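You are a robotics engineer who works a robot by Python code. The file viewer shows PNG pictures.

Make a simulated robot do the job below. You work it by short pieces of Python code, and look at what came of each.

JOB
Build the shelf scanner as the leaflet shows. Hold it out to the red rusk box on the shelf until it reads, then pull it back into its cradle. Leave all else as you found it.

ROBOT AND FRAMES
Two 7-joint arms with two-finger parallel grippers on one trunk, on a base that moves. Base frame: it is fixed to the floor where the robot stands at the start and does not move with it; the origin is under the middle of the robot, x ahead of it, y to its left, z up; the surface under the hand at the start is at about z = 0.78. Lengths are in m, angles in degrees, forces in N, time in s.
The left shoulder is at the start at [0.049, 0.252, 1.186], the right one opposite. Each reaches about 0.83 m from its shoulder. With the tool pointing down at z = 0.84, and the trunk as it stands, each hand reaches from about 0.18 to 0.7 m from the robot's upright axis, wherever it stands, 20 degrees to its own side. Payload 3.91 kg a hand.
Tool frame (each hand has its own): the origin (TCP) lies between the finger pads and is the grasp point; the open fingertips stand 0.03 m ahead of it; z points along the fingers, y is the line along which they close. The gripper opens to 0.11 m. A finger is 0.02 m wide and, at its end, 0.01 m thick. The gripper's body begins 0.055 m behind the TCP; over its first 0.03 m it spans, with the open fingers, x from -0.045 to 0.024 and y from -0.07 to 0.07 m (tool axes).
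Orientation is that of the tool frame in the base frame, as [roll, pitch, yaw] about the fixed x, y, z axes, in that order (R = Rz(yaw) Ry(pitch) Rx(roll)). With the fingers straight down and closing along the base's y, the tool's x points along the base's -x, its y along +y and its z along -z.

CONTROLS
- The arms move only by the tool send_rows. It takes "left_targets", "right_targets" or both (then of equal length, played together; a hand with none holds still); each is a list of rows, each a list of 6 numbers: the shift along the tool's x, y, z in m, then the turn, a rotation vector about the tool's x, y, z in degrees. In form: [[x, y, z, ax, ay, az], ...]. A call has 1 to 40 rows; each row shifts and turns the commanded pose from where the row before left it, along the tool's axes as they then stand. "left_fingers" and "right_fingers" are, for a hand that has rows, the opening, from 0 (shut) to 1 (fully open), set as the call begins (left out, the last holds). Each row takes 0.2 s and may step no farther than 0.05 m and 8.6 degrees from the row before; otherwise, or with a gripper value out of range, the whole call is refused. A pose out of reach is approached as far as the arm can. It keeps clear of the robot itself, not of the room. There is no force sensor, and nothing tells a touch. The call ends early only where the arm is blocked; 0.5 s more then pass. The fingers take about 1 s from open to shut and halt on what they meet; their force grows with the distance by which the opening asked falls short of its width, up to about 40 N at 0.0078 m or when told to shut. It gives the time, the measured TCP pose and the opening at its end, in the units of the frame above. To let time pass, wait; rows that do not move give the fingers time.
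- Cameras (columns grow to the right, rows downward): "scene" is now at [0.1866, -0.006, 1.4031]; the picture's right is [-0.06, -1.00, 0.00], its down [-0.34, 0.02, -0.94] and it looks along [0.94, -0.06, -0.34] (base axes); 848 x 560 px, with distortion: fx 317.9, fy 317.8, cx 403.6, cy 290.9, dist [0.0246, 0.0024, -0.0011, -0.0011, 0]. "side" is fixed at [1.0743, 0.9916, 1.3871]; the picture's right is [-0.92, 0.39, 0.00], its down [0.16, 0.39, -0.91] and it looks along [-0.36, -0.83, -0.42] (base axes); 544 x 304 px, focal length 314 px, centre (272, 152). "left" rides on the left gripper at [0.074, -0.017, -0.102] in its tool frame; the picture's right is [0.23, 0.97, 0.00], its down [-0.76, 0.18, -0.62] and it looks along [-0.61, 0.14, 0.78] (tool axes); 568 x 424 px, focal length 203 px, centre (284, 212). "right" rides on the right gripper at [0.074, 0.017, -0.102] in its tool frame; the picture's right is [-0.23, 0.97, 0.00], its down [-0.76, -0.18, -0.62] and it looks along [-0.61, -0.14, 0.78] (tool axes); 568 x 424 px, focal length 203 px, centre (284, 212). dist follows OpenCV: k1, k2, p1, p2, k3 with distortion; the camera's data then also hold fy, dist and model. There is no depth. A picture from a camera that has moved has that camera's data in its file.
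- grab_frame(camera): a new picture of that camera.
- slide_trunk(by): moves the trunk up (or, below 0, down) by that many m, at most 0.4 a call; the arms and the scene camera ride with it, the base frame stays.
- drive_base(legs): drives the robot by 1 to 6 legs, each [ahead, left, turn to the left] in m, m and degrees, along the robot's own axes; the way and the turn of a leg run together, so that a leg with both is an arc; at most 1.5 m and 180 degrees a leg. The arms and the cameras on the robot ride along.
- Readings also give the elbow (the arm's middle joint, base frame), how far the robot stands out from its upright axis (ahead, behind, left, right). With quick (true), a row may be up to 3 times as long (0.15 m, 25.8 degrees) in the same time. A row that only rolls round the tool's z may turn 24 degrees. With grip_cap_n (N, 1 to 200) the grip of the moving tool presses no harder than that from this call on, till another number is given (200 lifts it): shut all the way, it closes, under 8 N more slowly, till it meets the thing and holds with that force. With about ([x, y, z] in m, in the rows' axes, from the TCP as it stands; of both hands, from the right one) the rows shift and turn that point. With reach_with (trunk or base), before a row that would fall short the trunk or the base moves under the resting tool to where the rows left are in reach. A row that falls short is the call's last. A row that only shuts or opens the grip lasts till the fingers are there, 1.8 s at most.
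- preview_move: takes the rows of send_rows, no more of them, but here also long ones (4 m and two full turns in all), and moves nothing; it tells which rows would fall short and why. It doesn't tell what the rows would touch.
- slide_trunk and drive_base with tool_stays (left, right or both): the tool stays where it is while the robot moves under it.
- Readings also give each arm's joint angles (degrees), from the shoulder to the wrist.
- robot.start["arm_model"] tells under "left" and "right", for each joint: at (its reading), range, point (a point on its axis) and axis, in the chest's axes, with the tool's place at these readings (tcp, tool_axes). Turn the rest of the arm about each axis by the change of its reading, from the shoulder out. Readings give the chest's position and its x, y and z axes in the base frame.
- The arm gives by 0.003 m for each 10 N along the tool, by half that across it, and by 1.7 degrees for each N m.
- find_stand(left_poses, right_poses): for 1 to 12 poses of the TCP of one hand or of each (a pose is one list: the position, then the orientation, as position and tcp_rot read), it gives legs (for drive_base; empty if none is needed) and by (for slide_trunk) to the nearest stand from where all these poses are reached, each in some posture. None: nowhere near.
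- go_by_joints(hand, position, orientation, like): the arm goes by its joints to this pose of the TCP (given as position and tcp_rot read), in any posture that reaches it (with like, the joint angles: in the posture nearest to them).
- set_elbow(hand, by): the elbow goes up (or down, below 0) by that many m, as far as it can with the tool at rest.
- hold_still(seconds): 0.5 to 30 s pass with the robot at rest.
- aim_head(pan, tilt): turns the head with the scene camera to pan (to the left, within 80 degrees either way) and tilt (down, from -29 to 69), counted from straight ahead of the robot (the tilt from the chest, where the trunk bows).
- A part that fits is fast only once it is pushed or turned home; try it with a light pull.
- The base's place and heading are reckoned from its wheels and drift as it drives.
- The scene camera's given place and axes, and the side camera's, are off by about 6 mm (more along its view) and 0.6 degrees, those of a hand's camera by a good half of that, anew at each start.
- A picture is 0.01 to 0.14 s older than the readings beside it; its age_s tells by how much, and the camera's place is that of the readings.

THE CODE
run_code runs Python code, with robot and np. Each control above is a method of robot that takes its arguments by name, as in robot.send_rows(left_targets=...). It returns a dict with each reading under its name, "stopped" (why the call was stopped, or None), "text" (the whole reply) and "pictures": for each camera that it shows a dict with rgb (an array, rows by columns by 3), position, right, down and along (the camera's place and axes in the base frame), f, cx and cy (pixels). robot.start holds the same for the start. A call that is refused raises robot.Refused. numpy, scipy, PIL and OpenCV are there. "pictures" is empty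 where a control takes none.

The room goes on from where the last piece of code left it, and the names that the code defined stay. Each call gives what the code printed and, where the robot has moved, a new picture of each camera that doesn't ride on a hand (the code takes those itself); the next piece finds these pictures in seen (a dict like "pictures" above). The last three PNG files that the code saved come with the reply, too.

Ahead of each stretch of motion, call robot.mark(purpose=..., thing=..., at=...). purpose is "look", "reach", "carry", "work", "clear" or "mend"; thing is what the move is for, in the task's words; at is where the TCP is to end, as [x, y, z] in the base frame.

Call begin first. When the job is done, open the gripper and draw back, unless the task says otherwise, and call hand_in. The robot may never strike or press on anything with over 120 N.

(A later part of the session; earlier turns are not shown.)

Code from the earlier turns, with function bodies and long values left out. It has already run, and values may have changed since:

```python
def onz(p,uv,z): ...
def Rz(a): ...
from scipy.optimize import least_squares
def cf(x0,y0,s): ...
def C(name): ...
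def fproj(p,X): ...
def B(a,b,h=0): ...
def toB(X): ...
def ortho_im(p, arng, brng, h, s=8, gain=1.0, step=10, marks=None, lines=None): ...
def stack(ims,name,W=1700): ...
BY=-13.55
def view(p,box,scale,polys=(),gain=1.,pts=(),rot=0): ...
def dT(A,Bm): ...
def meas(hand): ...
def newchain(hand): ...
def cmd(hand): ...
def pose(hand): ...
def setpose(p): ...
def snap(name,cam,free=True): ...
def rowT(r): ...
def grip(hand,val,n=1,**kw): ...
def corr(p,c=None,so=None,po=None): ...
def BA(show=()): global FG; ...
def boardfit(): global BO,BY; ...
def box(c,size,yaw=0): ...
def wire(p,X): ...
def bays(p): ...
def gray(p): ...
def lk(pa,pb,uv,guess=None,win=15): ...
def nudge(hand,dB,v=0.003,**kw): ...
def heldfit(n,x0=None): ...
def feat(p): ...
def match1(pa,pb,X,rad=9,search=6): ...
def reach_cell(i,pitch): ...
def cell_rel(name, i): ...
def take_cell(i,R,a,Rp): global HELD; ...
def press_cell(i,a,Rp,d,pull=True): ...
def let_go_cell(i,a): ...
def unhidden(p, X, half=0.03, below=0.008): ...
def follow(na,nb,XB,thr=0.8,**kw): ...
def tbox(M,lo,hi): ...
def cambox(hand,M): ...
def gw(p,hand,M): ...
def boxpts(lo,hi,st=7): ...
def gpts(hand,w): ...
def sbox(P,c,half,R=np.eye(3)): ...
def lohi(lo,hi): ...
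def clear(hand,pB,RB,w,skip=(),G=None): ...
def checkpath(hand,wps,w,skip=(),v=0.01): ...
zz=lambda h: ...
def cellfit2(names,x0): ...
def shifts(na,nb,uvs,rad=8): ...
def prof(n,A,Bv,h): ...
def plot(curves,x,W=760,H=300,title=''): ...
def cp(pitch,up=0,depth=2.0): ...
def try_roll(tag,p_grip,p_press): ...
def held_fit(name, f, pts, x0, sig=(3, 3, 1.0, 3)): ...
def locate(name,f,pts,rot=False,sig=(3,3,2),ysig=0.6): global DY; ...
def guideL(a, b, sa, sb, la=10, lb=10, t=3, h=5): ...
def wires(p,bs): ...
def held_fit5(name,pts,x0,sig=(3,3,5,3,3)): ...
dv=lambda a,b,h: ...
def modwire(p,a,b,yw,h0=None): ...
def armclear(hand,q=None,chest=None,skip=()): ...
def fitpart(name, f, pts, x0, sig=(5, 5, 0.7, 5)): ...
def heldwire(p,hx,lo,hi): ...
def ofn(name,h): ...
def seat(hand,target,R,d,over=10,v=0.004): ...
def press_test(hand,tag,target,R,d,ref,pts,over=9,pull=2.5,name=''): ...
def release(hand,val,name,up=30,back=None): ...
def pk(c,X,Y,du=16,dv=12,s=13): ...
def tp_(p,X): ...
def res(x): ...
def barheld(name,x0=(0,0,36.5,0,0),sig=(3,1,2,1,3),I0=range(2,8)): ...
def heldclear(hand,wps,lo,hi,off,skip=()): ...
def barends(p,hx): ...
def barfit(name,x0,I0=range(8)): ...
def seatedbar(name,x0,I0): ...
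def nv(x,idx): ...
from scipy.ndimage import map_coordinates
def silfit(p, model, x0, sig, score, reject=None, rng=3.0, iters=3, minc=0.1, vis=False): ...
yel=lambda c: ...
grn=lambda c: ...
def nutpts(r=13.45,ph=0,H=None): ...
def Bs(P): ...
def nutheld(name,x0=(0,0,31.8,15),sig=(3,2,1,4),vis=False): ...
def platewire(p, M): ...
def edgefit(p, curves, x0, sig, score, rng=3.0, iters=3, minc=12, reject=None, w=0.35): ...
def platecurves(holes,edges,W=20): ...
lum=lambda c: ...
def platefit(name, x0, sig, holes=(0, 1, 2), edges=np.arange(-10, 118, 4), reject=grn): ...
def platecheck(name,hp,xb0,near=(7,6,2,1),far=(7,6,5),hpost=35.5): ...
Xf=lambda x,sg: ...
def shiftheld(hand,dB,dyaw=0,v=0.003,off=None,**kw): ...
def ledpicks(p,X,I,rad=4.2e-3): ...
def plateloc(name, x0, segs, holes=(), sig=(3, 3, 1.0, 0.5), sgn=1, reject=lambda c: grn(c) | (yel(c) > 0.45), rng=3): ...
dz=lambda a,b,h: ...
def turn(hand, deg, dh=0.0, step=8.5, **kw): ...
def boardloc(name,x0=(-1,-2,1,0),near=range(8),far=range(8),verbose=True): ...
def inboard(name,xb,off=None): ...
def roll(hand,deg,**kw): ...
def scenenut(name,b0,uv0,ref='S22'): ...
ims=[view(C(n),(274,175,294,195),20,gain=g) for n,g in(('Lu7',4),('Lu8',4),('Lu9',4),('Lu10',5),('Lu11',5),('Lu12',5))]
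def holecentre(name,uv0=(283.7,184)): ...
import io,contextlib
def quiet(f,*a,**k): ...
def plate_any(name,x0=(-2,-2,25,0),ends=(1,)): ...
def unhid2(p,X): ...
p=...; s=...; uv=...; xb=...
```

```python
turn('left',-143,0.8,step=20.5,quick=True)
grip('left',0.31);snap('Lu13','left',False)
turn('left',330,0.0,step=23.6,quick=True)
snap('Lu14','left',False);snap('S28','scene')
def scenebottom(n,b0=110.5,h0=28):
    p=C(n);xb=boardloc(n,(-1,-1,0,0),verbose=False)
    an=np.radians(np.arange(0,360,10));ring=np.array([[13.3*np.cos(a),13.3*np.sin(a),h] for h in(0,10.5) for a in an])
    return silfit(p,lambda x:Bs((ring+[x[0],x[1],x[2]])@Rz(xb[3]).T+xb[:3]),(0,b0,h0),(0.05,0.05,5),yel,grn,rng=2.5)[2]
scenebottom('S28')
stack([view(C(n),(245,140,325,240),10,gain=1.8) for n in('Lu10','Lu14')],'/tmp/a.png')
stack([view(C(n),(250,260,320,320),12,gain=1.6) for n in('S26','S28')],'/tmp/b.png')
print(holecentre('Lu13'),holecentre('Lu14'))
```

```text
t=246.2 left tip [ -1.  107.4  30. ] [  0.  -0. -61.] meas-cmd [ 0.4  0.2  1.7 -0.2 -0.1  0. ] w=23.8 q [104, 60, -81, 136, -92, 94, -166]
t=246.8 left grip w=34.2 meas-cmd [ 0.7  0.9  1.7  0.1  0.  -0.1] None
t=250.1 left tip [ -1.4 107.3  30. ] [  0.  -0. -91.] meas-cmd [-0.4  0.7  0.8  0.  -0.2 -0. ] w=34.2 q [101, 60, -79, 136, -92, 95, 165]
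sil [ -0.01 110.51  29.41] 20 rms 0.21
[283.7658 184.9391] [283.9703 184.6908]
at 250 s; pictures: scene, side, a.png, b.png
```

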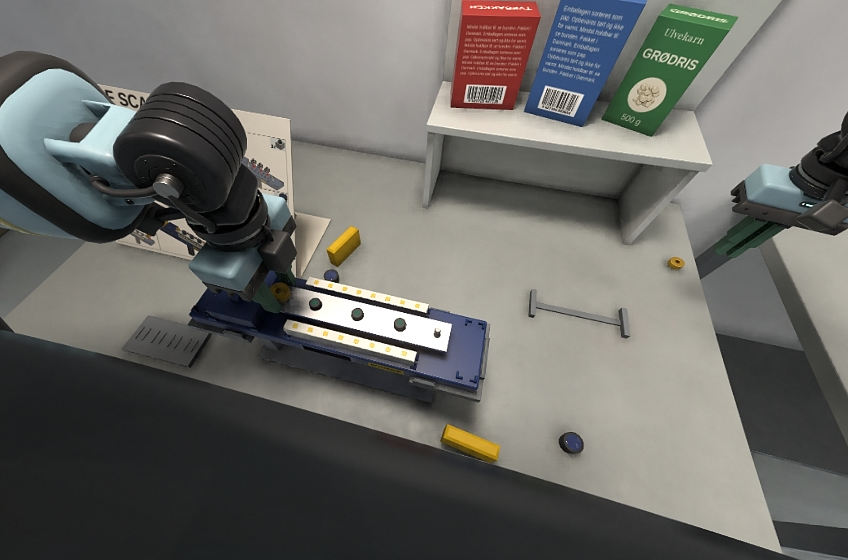

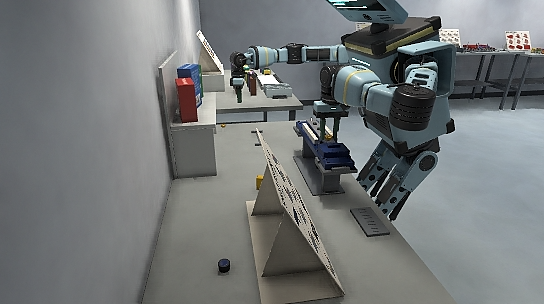

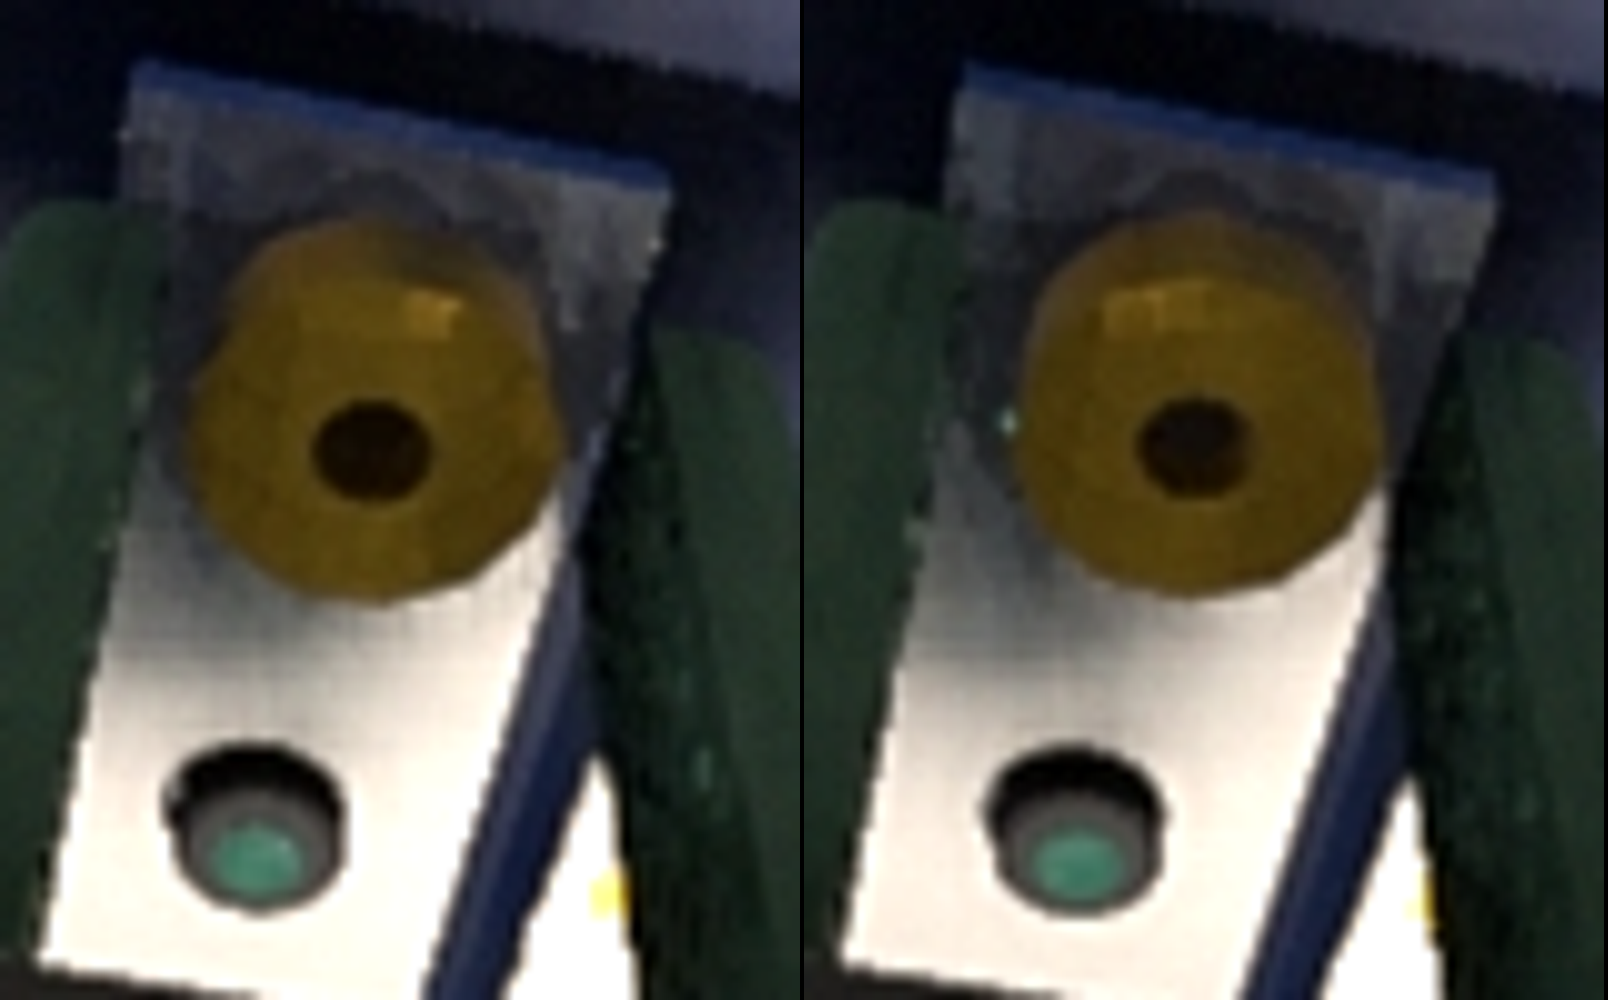

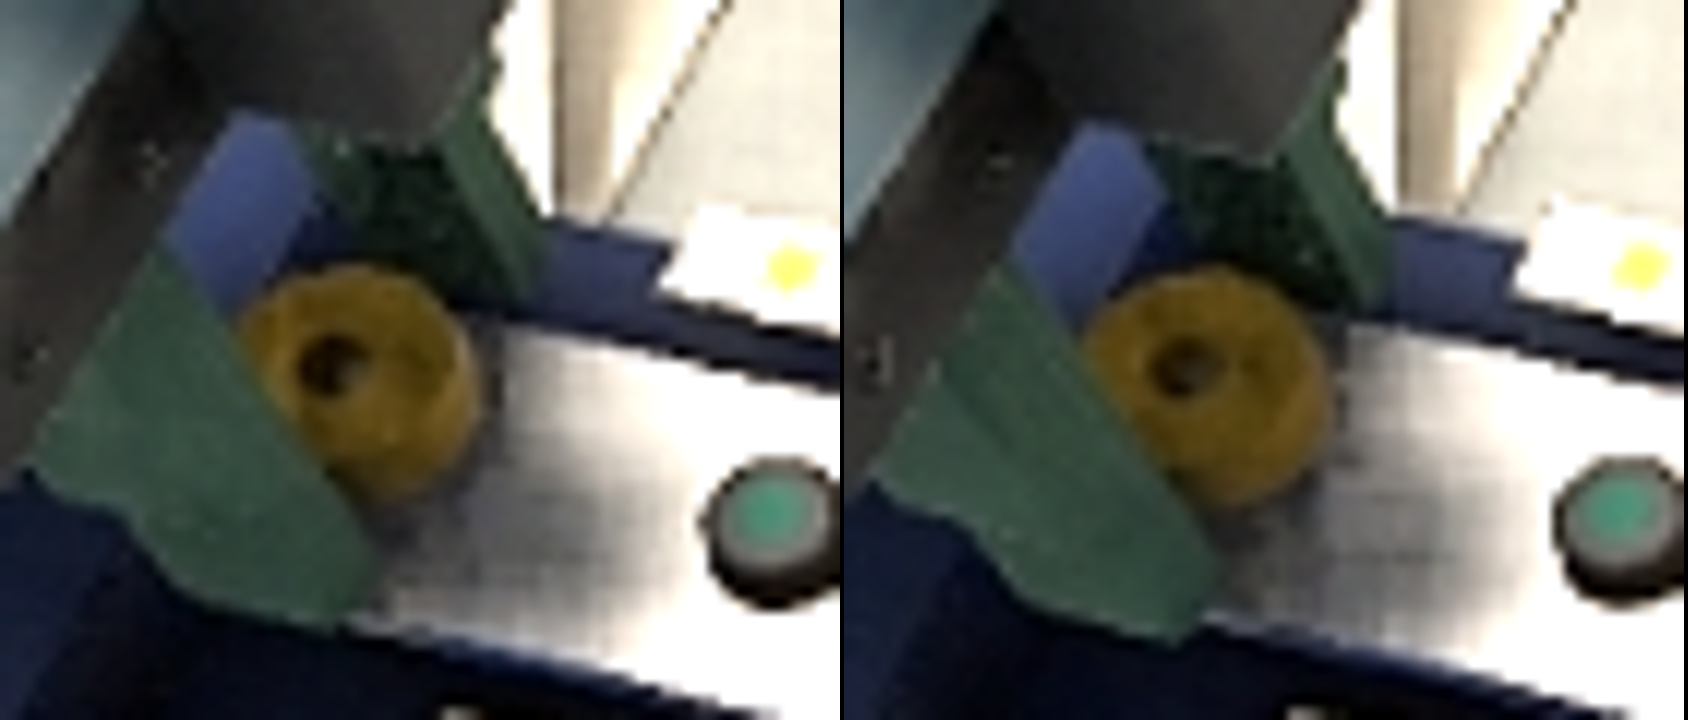

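```python
def stroke(hand,tag,deg=330,op=0.31,pitch=1.25,back=True):
    grip(hand,0.0)
    turn(hand,-deg,-pitch*deg/360,step=25.4,quick=True);snap(tag+'a',hand,False)
    if back:
        grip(hand,op);turn(hand,deg,0.0,step=25.4,quick=True);snap(tag+'b',hand,False);snap(tag+'s','scene');print(holecentre(tag+'b'))
stroke('left','Lv1');scenebottom('Lv1s')
stroke('left','Lv2');scenebottom('Lv2s')
stack([view(C(n),(245,140,325,240),7,gain=1.8) for n in('Lu14','Lv1b','Lv2b')],'/tmp/a.png')
stack([view(C(n),(250,260,320,320),12,gain=1.6) for n in('S28','Lv2s')],'/tmp/b.png')
```

```text
t=250.6 left grip w=25.5 meas-cmd [ 0.1  0.5  1.  -0.2  0.1  0.1] None
t=253.7 left tip [ -1.  107.4  28.9] [  0.  -0. -61.] meas-cmd [ 0.4  0.7  1.4 -0.2  0.  -0.3] w=25.5 q [104, 60, -82, 136, -92, 93, -166]
t=254.2 left grip w=34.4 meas-cmd [0.4 0.1 0.5 0.3 0.2 0.1] None
t=257.5 left tip [ -1.4 107.3  28.9] [  0.  -0. -91.] meas-cmd [ 1.2 -0.   1.9 -0.1  0.2  0.1] w=34.4 q [101, 60, -79, 136, -92, 95, 165]
[282.7127 184.7414]
sil [ -0.01 110.51  28.53] 20 rms 0.18
t=258.0 left grip w=25.6 meas-cmd [ 1.1 -0.1  1.9 -0.1  0.2  0.1] None
t=261.1 left tip [ -1.  107.4  27.7] [  0.  -0. -61.] meas-cmd [ 0.1 -0.   1.  -0.1  0.1 -0.1] w=25.6 q [104, 60, -82, 136, -92, 93, -166]
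t=261.7 left grip w=34.3 meas-cmd [ 1.2  0.2  2.  -0.1  0.  -0.2] None
t=264.7 left tip [ -1.4 107.3  27.7] [  0.  -0. -91.] meas-cmd [ 1.  -0.3  0.1 -0.2 -0.2  0.2] w=34.3 q [101, 60, -80, 136, -93, 94, 165]
[281.9042 185.7486]
sil [ -0.01 110.51  27.62] 24 rms 0.19
at 265 s; pictures: scene, side, a.png, b.png
```

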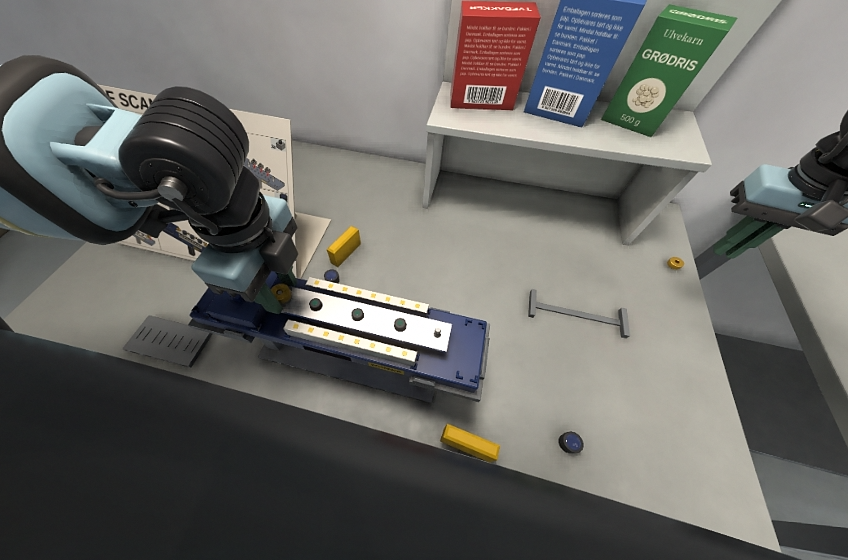

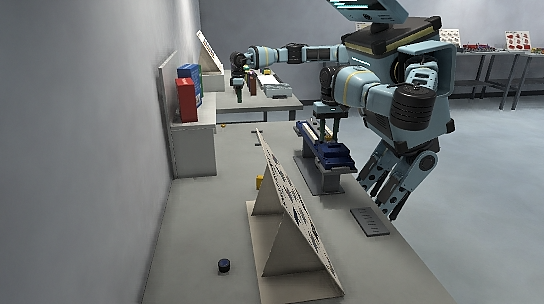

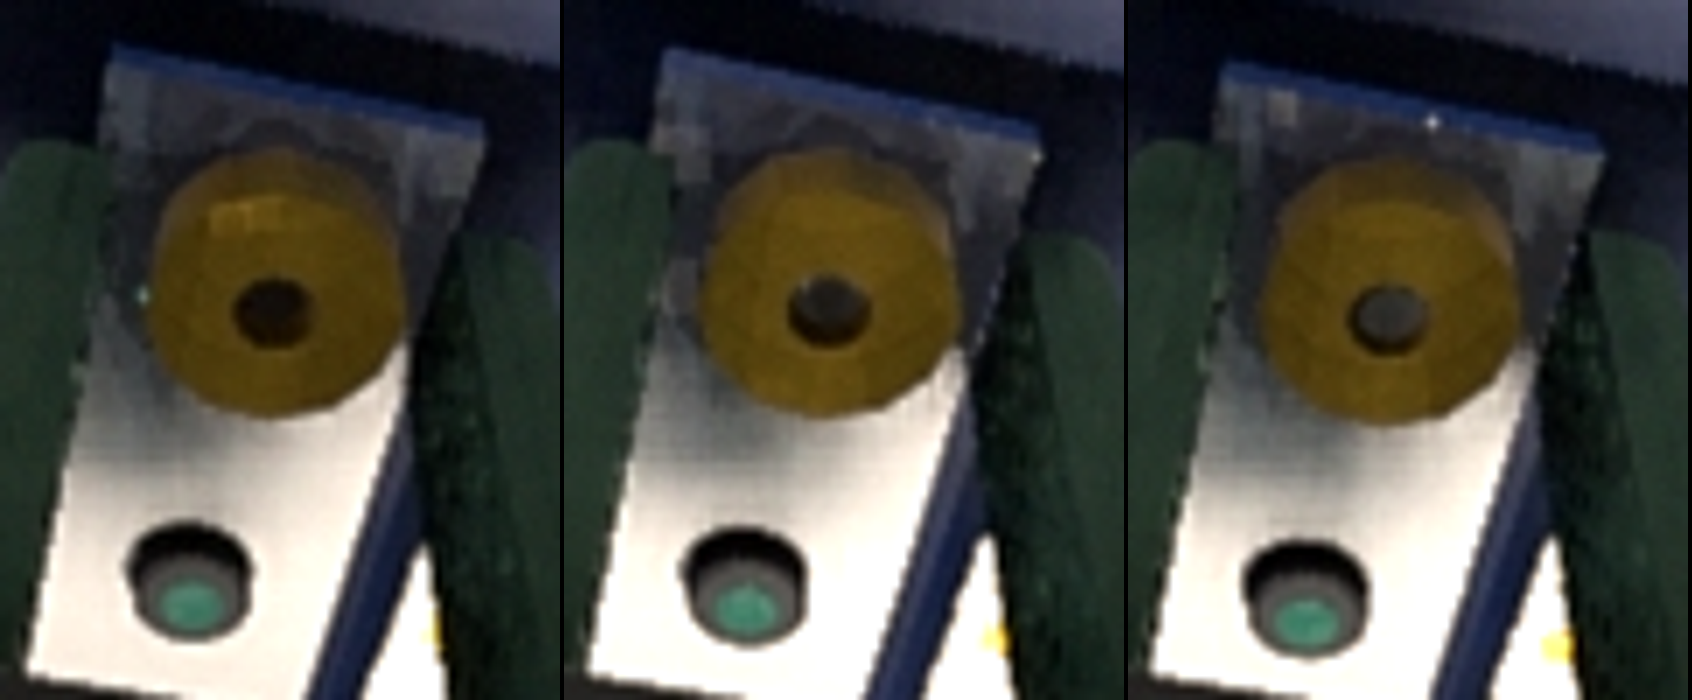

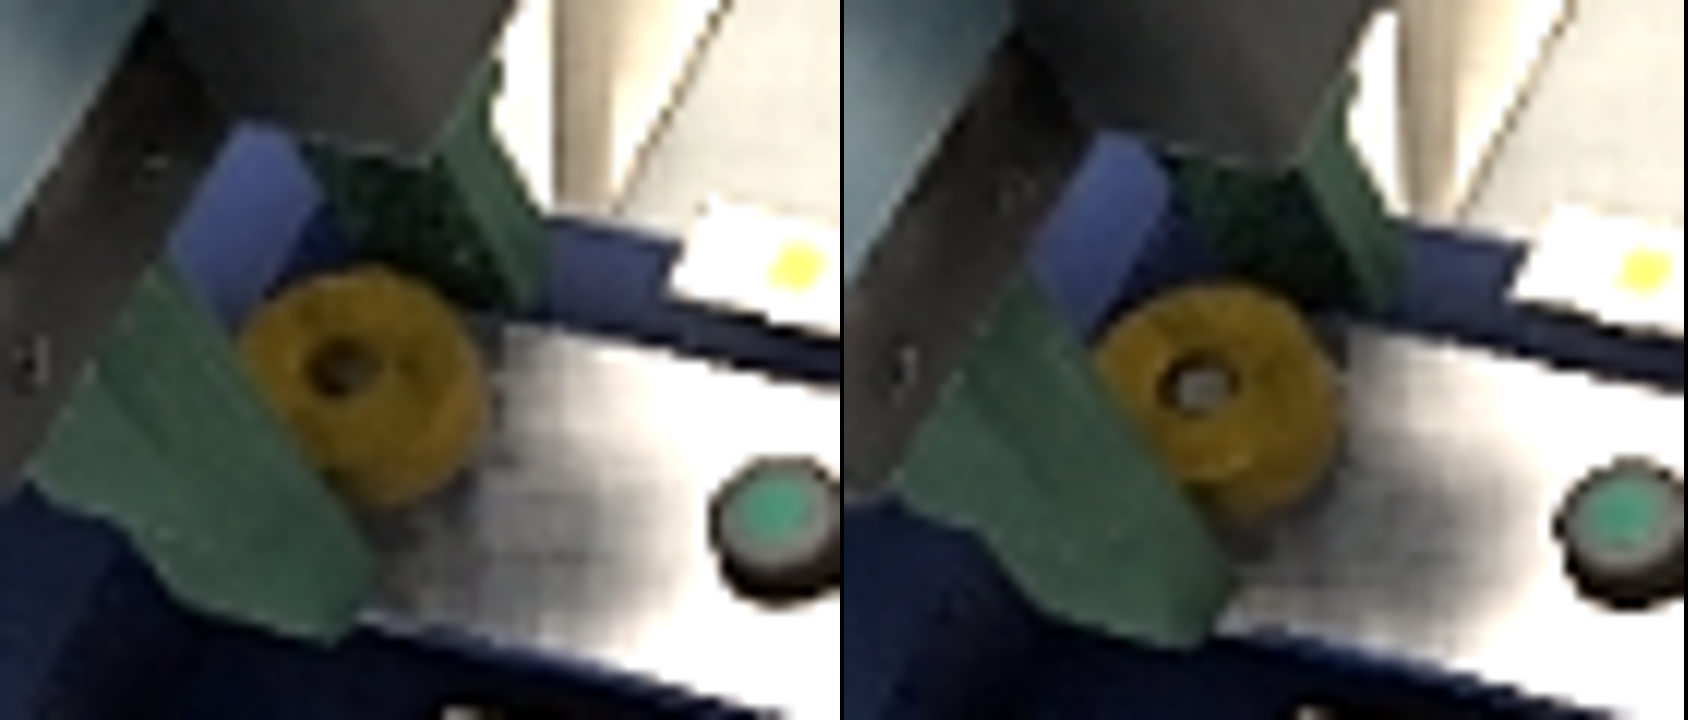

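```python
grip('left',0.0,grip_cap_n=18)
turn('left',-165,0,step=23.6,quick=True);snap('Lv3m','left',False)
lag=dT(cmd('left'),meas('left'))[5];print('lag',lag)
if lag<0.55:
    turn('left',-165,-0.5,step=23.6,quick=True);snap('Lv3a','left',False)
else: snap('Lv3a','left',False)
snap('S29','scene');print(boardloc('S29',(-1,-1,0,0)))
stack([view(C(n),(255,155,315,210),9,gain=1.8) for n in('Lv2a','Lv3m','Lv3a')],'/tmp/a.png')
```

```text
t=265.6 left grip w=24.6 meas-cmd [ 0.4  0.4  0.5 -0.1 -0.1 -0.1] None
t=267.6 left tip [ -1.8 109.   27.7] [  0.  -0. 104.] meas-cmd [ 0.8 -0.1 -0.2 -0.1  0.2  0.1] w=24.6 q [102, 61, -80, 136, -92, 94, -1]
lag 0.05155285002787705
t=269.4 left tip [ -1.  107.4  27.2] [  0.  -0. -61.] meas-cmd [ 1.9  1.1  0.6 -0.  -0.2 -0.3] w=25.3 q [105, 60, -83, 136, -92, 93, -166]
S29 board [-0.11 -0.66 -0.55 -0.61] 8 8 med 0.08
[-0.1094 -0.6583 -0.5536 -0.6088]
at 269 s; pictures: scene, side, a.png
```

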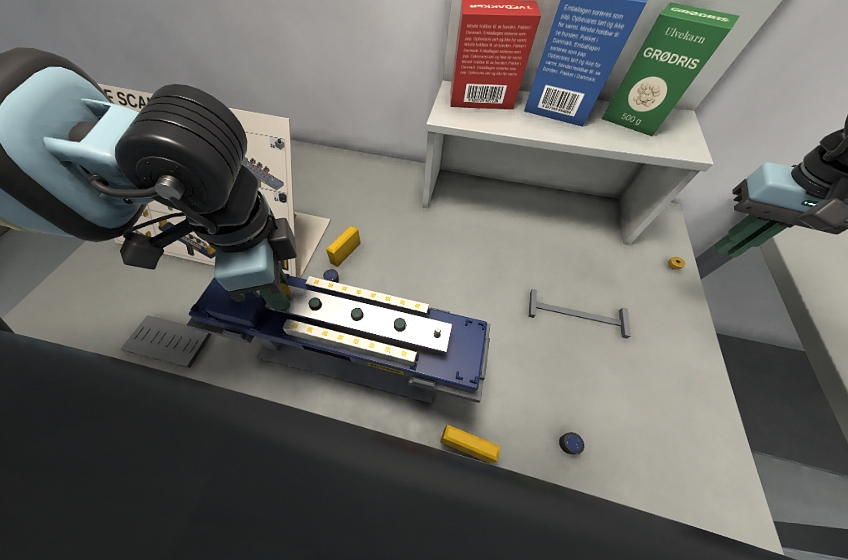

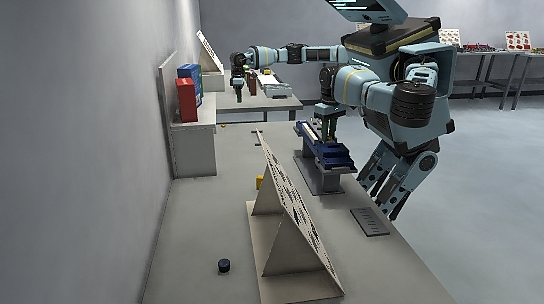

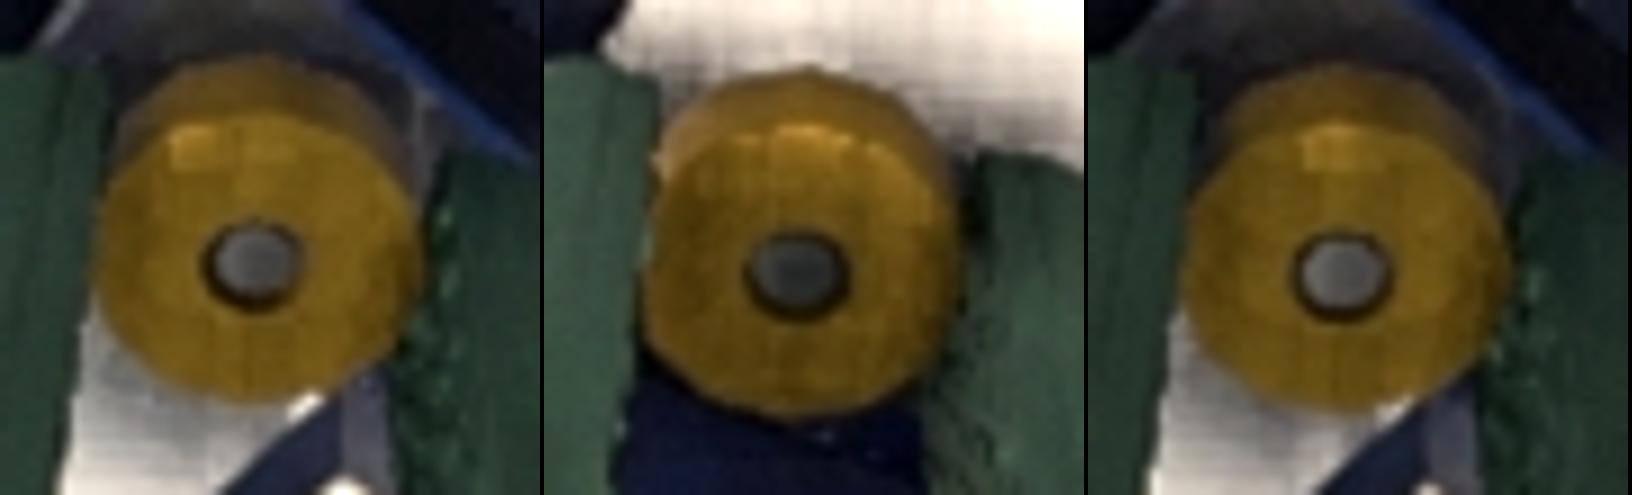

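```python
grip('left',0.31)
turn('left',120,0.7,step=24,quick=True);snap('Lv4b','left',False);snap('S30','scene');boardloc('S30',(-1,-1,0,0));scenebottom('S30',h0=26)
grip('left',0.0,grip_cap_n=30);snap('Lv4c','left',False)
turn('left',-12,0,step=4);snap('Lv4d','left',False);snap('S31','scene');boardloc('S31',(-1,-1,0,0))
stack([view(C(n),(255,155,315,210),9,gain=1.8) for n in('Lv4b','Lv4c','Lv4d')],'/tmp/a.png')
```

```text
t=270.2 left grip w=36.4 meas-cmd [ 0.3 -0.3  0.6 -0.3  0.2 -0.3] None
t=271.7 left tip [ -1.1 109.   27.9] [ 0. -0. 59.] meas-cmd [1.7 0.4 1.2 0.3 0.4 0.1] w=33.8 q [102, 60, -81, 136, -92, 94, -46]
S30 board [-0.21 -0.87 -0.46 -0.53] 8 8 med 0.07
sil [ -0.02 110.52  27.27] 34 rms 0.2
t=272.4 left grip w=25.2 meas-cmd [ 2.   0.3  0.9  0.2 -0.2  0.1] None
t=273.3 left tip [ -1.  108.9  27.9] [ 0. -0. 47.] meas-cmd [1.9 0.2 1.3 0.1 0.  0.8] w=25.7 q [102, 60, -80, 136, -93, 94, -57]
S31 board [-0.53 -0.45 -0.81 -0.4 ] 8 8 med 0.06
at 273 s; pictures: scene, side, a.png
```

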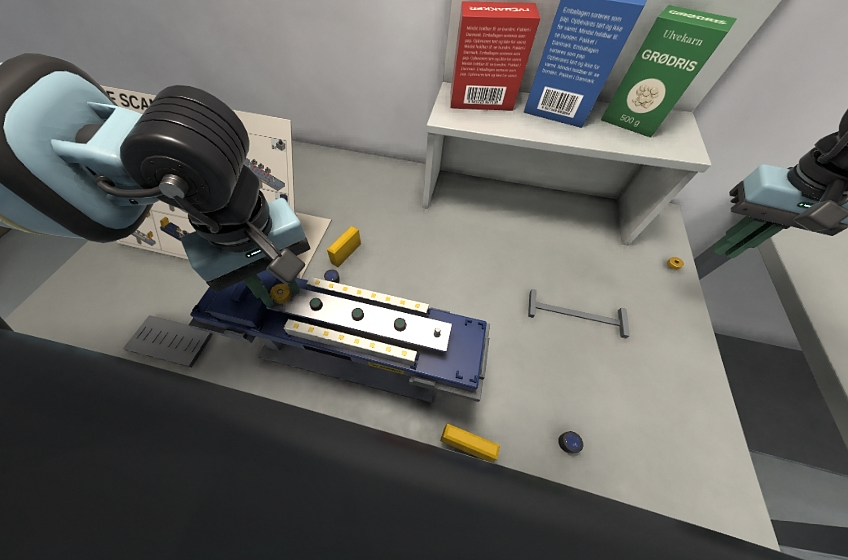

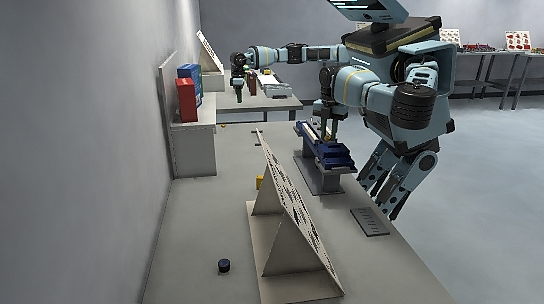

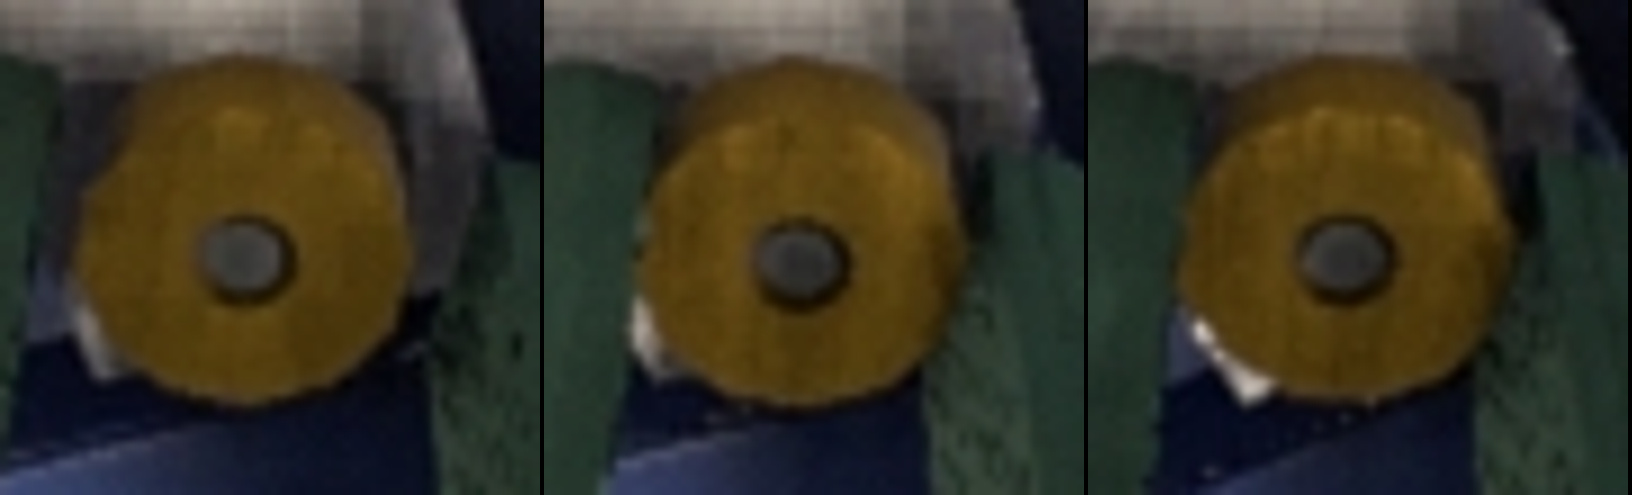

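```python
grip('left',0.0,grip_cap_n=200)
turn('left',-18,0,step=4.5);snap('Lv4e','left',False);snap('S32','scene');boardloc('S32',(-1,-1,0,0))
grip('left',0.31);snap('Lv4f','left',False)
ims=[]
for n in('Lv4b','Lv4d','Lv4e','Lv4f'):
    p=C(n);c=toB(onz(p,holecentre(n),B(0,0,36)[2]));ims.append(ortho_im(p,(c[0]-18,c[0]+18),(c[1]-18,c[1]+18),36,11,gain=2.2,step=0))
stack(ims,'/tmp/a.png')
```

```text
t=273.7 left grip w=25.4 meas-cmd [2.2 0.  1.2 0.1 0.1 0.1] None
t=274.9 left tip [ -0.8 108.7  27.9] [ 0. -0. 29.] meas-cmd [ 1.3  0.1  0.4  0.2 -0.1  0.6] w=25.6 q [103, 60, -82, 136, -92, 94, -75]
S32 board [-0.44 -0.43 -0.82 -0.4 ] 8 8 med 0.07
t=275.5 left grip w=33.7 meas-cmd [ 1.   0.4  1.2  0.1 -0.  -0. ] None
at 276 s; pictures: scene, side, a.png
```

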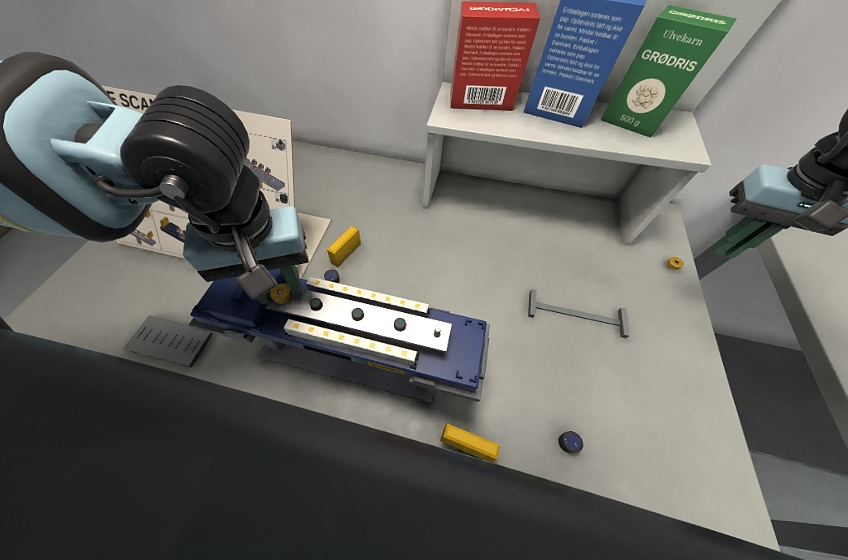

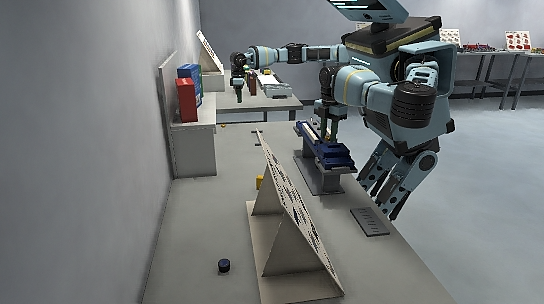

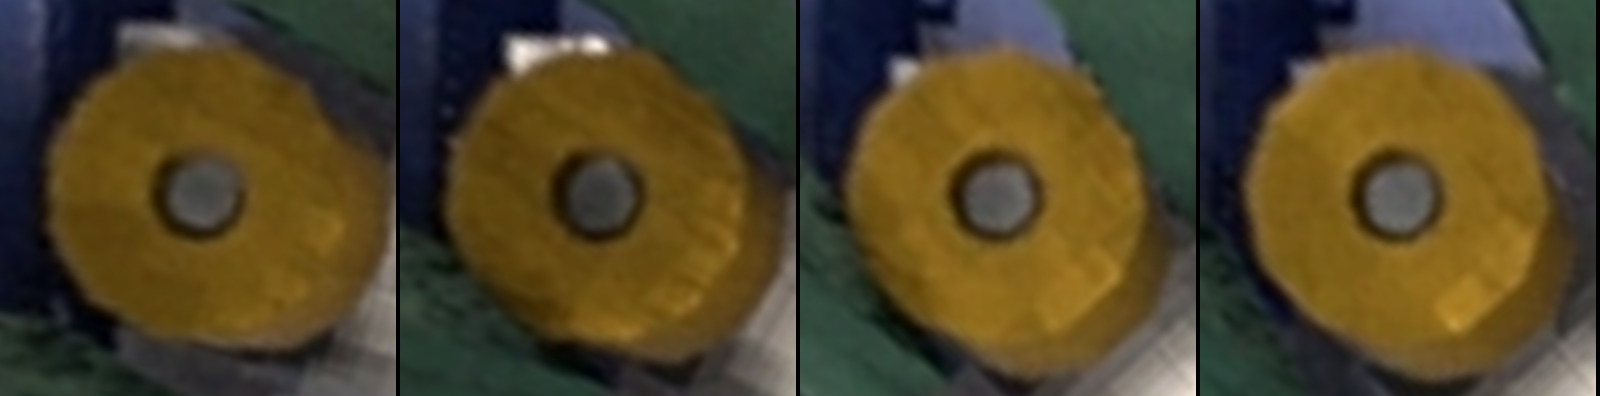

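```python
def nutphase(name,h=36):
    p=C(name);c=toB(onz(p,holecentre(name),B(0,0,h)[2]));cam=toB(p['position']);a0=np.arctan2(c[1]-cam[1],c[0]-cam[0])
    an=a0+np.radians(np.arange(-70,71,2));rr=np.linspace(11,16,26);Y=yel(p['rgb'].astype(float));G=grn(p['rgb'].astype(float)).astype(float);out=[]
    for a in an:
        uv=fproj(p,Bs(np.c_[c[0]+rr*np.cos(a),c[1]+rr*np.sin(a),np.full(26,h)]));pr=map_coordinates(Y,[uv[:,1]-.5,uv[:,0]-.5],order=1);lo,hi=pr[-4:].mean(),pr[:4].mean()
        if hi-lo>0.2: out.append((a,11+np.trapezoid(np.clip((pr-lo)/(hi-lo),0,1),rr)))
    a,r=np.array(out).T;A=np.c_[np.ones(len(a)),np.cos(a),np.sin(a),np.cos(2*a),np.sin(2*a),np.cos(12*a),np.sin(12*a)];k=np.linalg.lstsq(A,r,rcond=None)[0]
    return round(np.degrees(np.arctan2(k[6],k[5]))/12%30,1),round(np.hypot(k[5],k[6]),2)
print([(n,nutphase(n)) for n in('Lv2b','Lv3m','Lv3a','Lv4b','Lv4c','Lv4d','Lv4e','Lv4f')])
turn('left',72,0,step=24,quick=True)
grip('left',0.0);snap('Lv5a','left',False)
turn('left',-42,0,step=7);snap('Lv5b','left',False);snap('S33','scene');boardloc('S33',(-1,-1,0,0))
print([(n,nutphase(n)) for n in('Lv5a','Lv5b')])
ims=[]
for n in('Lv4f','Lv5a','Lv5b'):
    p=C(n);c=toB(onz(p,holecentre(n),B(0,0,36)[2]));ims.append(ortho_im(p,(c[0]-18,c[0]+18),(c[1]-18,c[1]+18),36,14,gain=2.2,step=0))
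stack(ims,'/tmp/a.png')
```

```text
[('Lv2b', (np.float64(9.7), np.float64(0.11))), ('Lv3m', (np.float64(21.0), np.float64(0.04))), ('Lv3a', (np.float64(12.4), np.float64(0.08))), ('Lv4b', (np.float64(9.5), np.float64(0.08))), ('Lv4c', (np.float64(11.2), np.float64(0.11))), ('Lv4d', (np.float64(11.5), np.float64(0.14))), ('Lv4e', (np.float64(25.3), np.float64(0.11))), ('Lv4f', (np.float64(24.7), np.float64(0.07)))]
t=276.8 left tip [ -1.8 109.   27.9] [  0.  -0. 101.] meas-cmd [-0.1  0.2  0.7  0.1  0.2  0.1] w=33.7 q [101, 60, -80, 136, -93, 94, -4]
t=277.3 left grip w=24.6 meas-cmd [-0.   0.2  0.8  0.1  0.2  0.1] None
t=278.9 left tip [ -1.1 109.   27.9] [ 0. -0. 59.] meas-cmd [ 0.8  1.1 -0.2  0.1 -0.1  0.8] w=24.2 q [102, 60, -81, 136, -93, 94, -45]
S33 board [-0.83 -0.59 -0.59 -0.28] 8 8 med 0.06
[('Lv5a', (np.float64(28.1), np.float64(0.13))), ('Lv5b', (np.float64(4.6), np.float64(0.02)))]
at 279 s; pictures: scene, side, a.png
```

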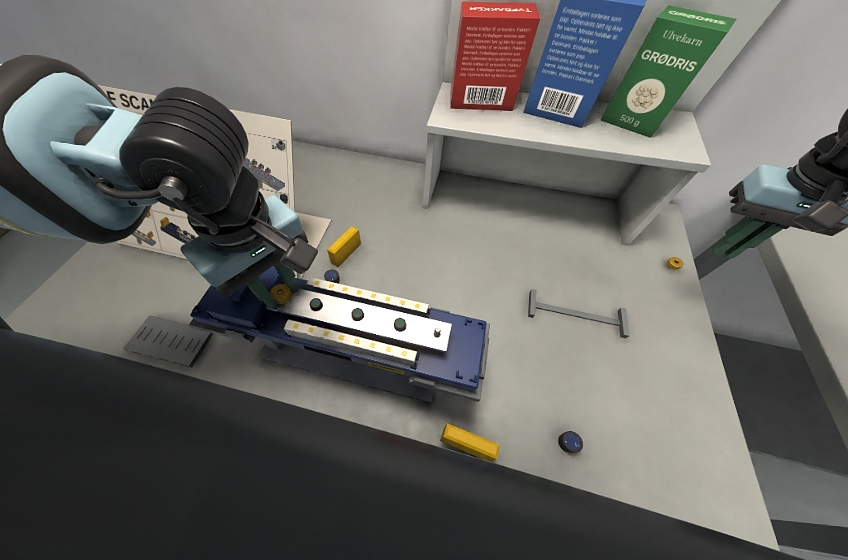

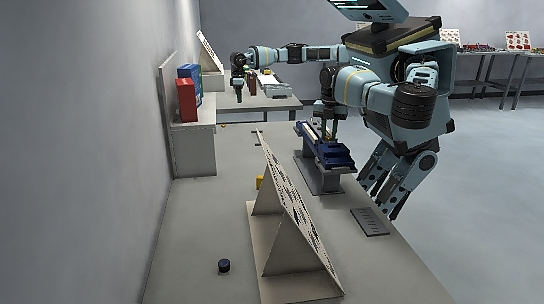

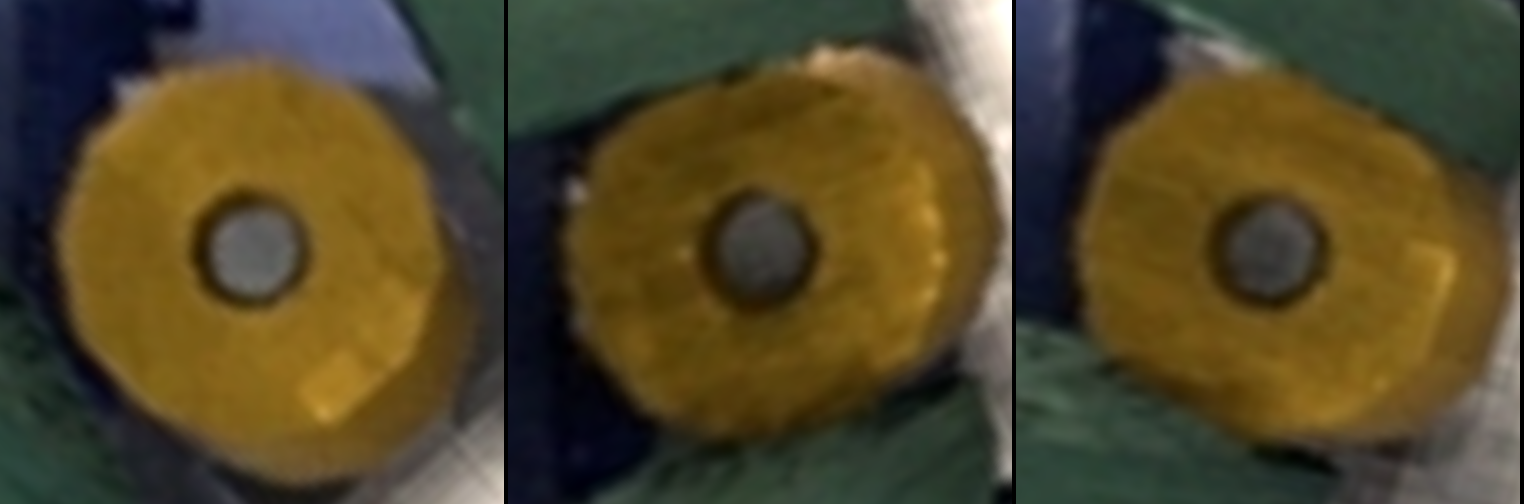

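```python
ims=[view(C(n),(130,70,430,260),2.8,gain=1.6) for n in('Lv3m','Lv4b','Lv4f','Lv3a','Lv2b','Lu7')]
stack(ims,'/tmp/a.png')
p=C('Rn0');u,v=fproj(p,B(364,-570.4,-140)[None])[0].astype(int);print(u,v)
p2=C('Lu8');u2,v2=fproj(p2,B(-1,-112,30)[None])[0].astype(int);print(u2,v2)
p3=C('Lu7');u3,v3=fproj(p3,B(-1,-112,30)[None])[0].astype(int);print(u3,v3)
stack([view(p,(u-25,v-25,u+25,v+25),16,gain=1.2),view(C('Rm5p'),(340,140,390,200),14,gain=1.5)],'/tmp/b.png')
```

```text
287 193
-30 150
552 198
at 279 s; pictures: a.png, b.png
```

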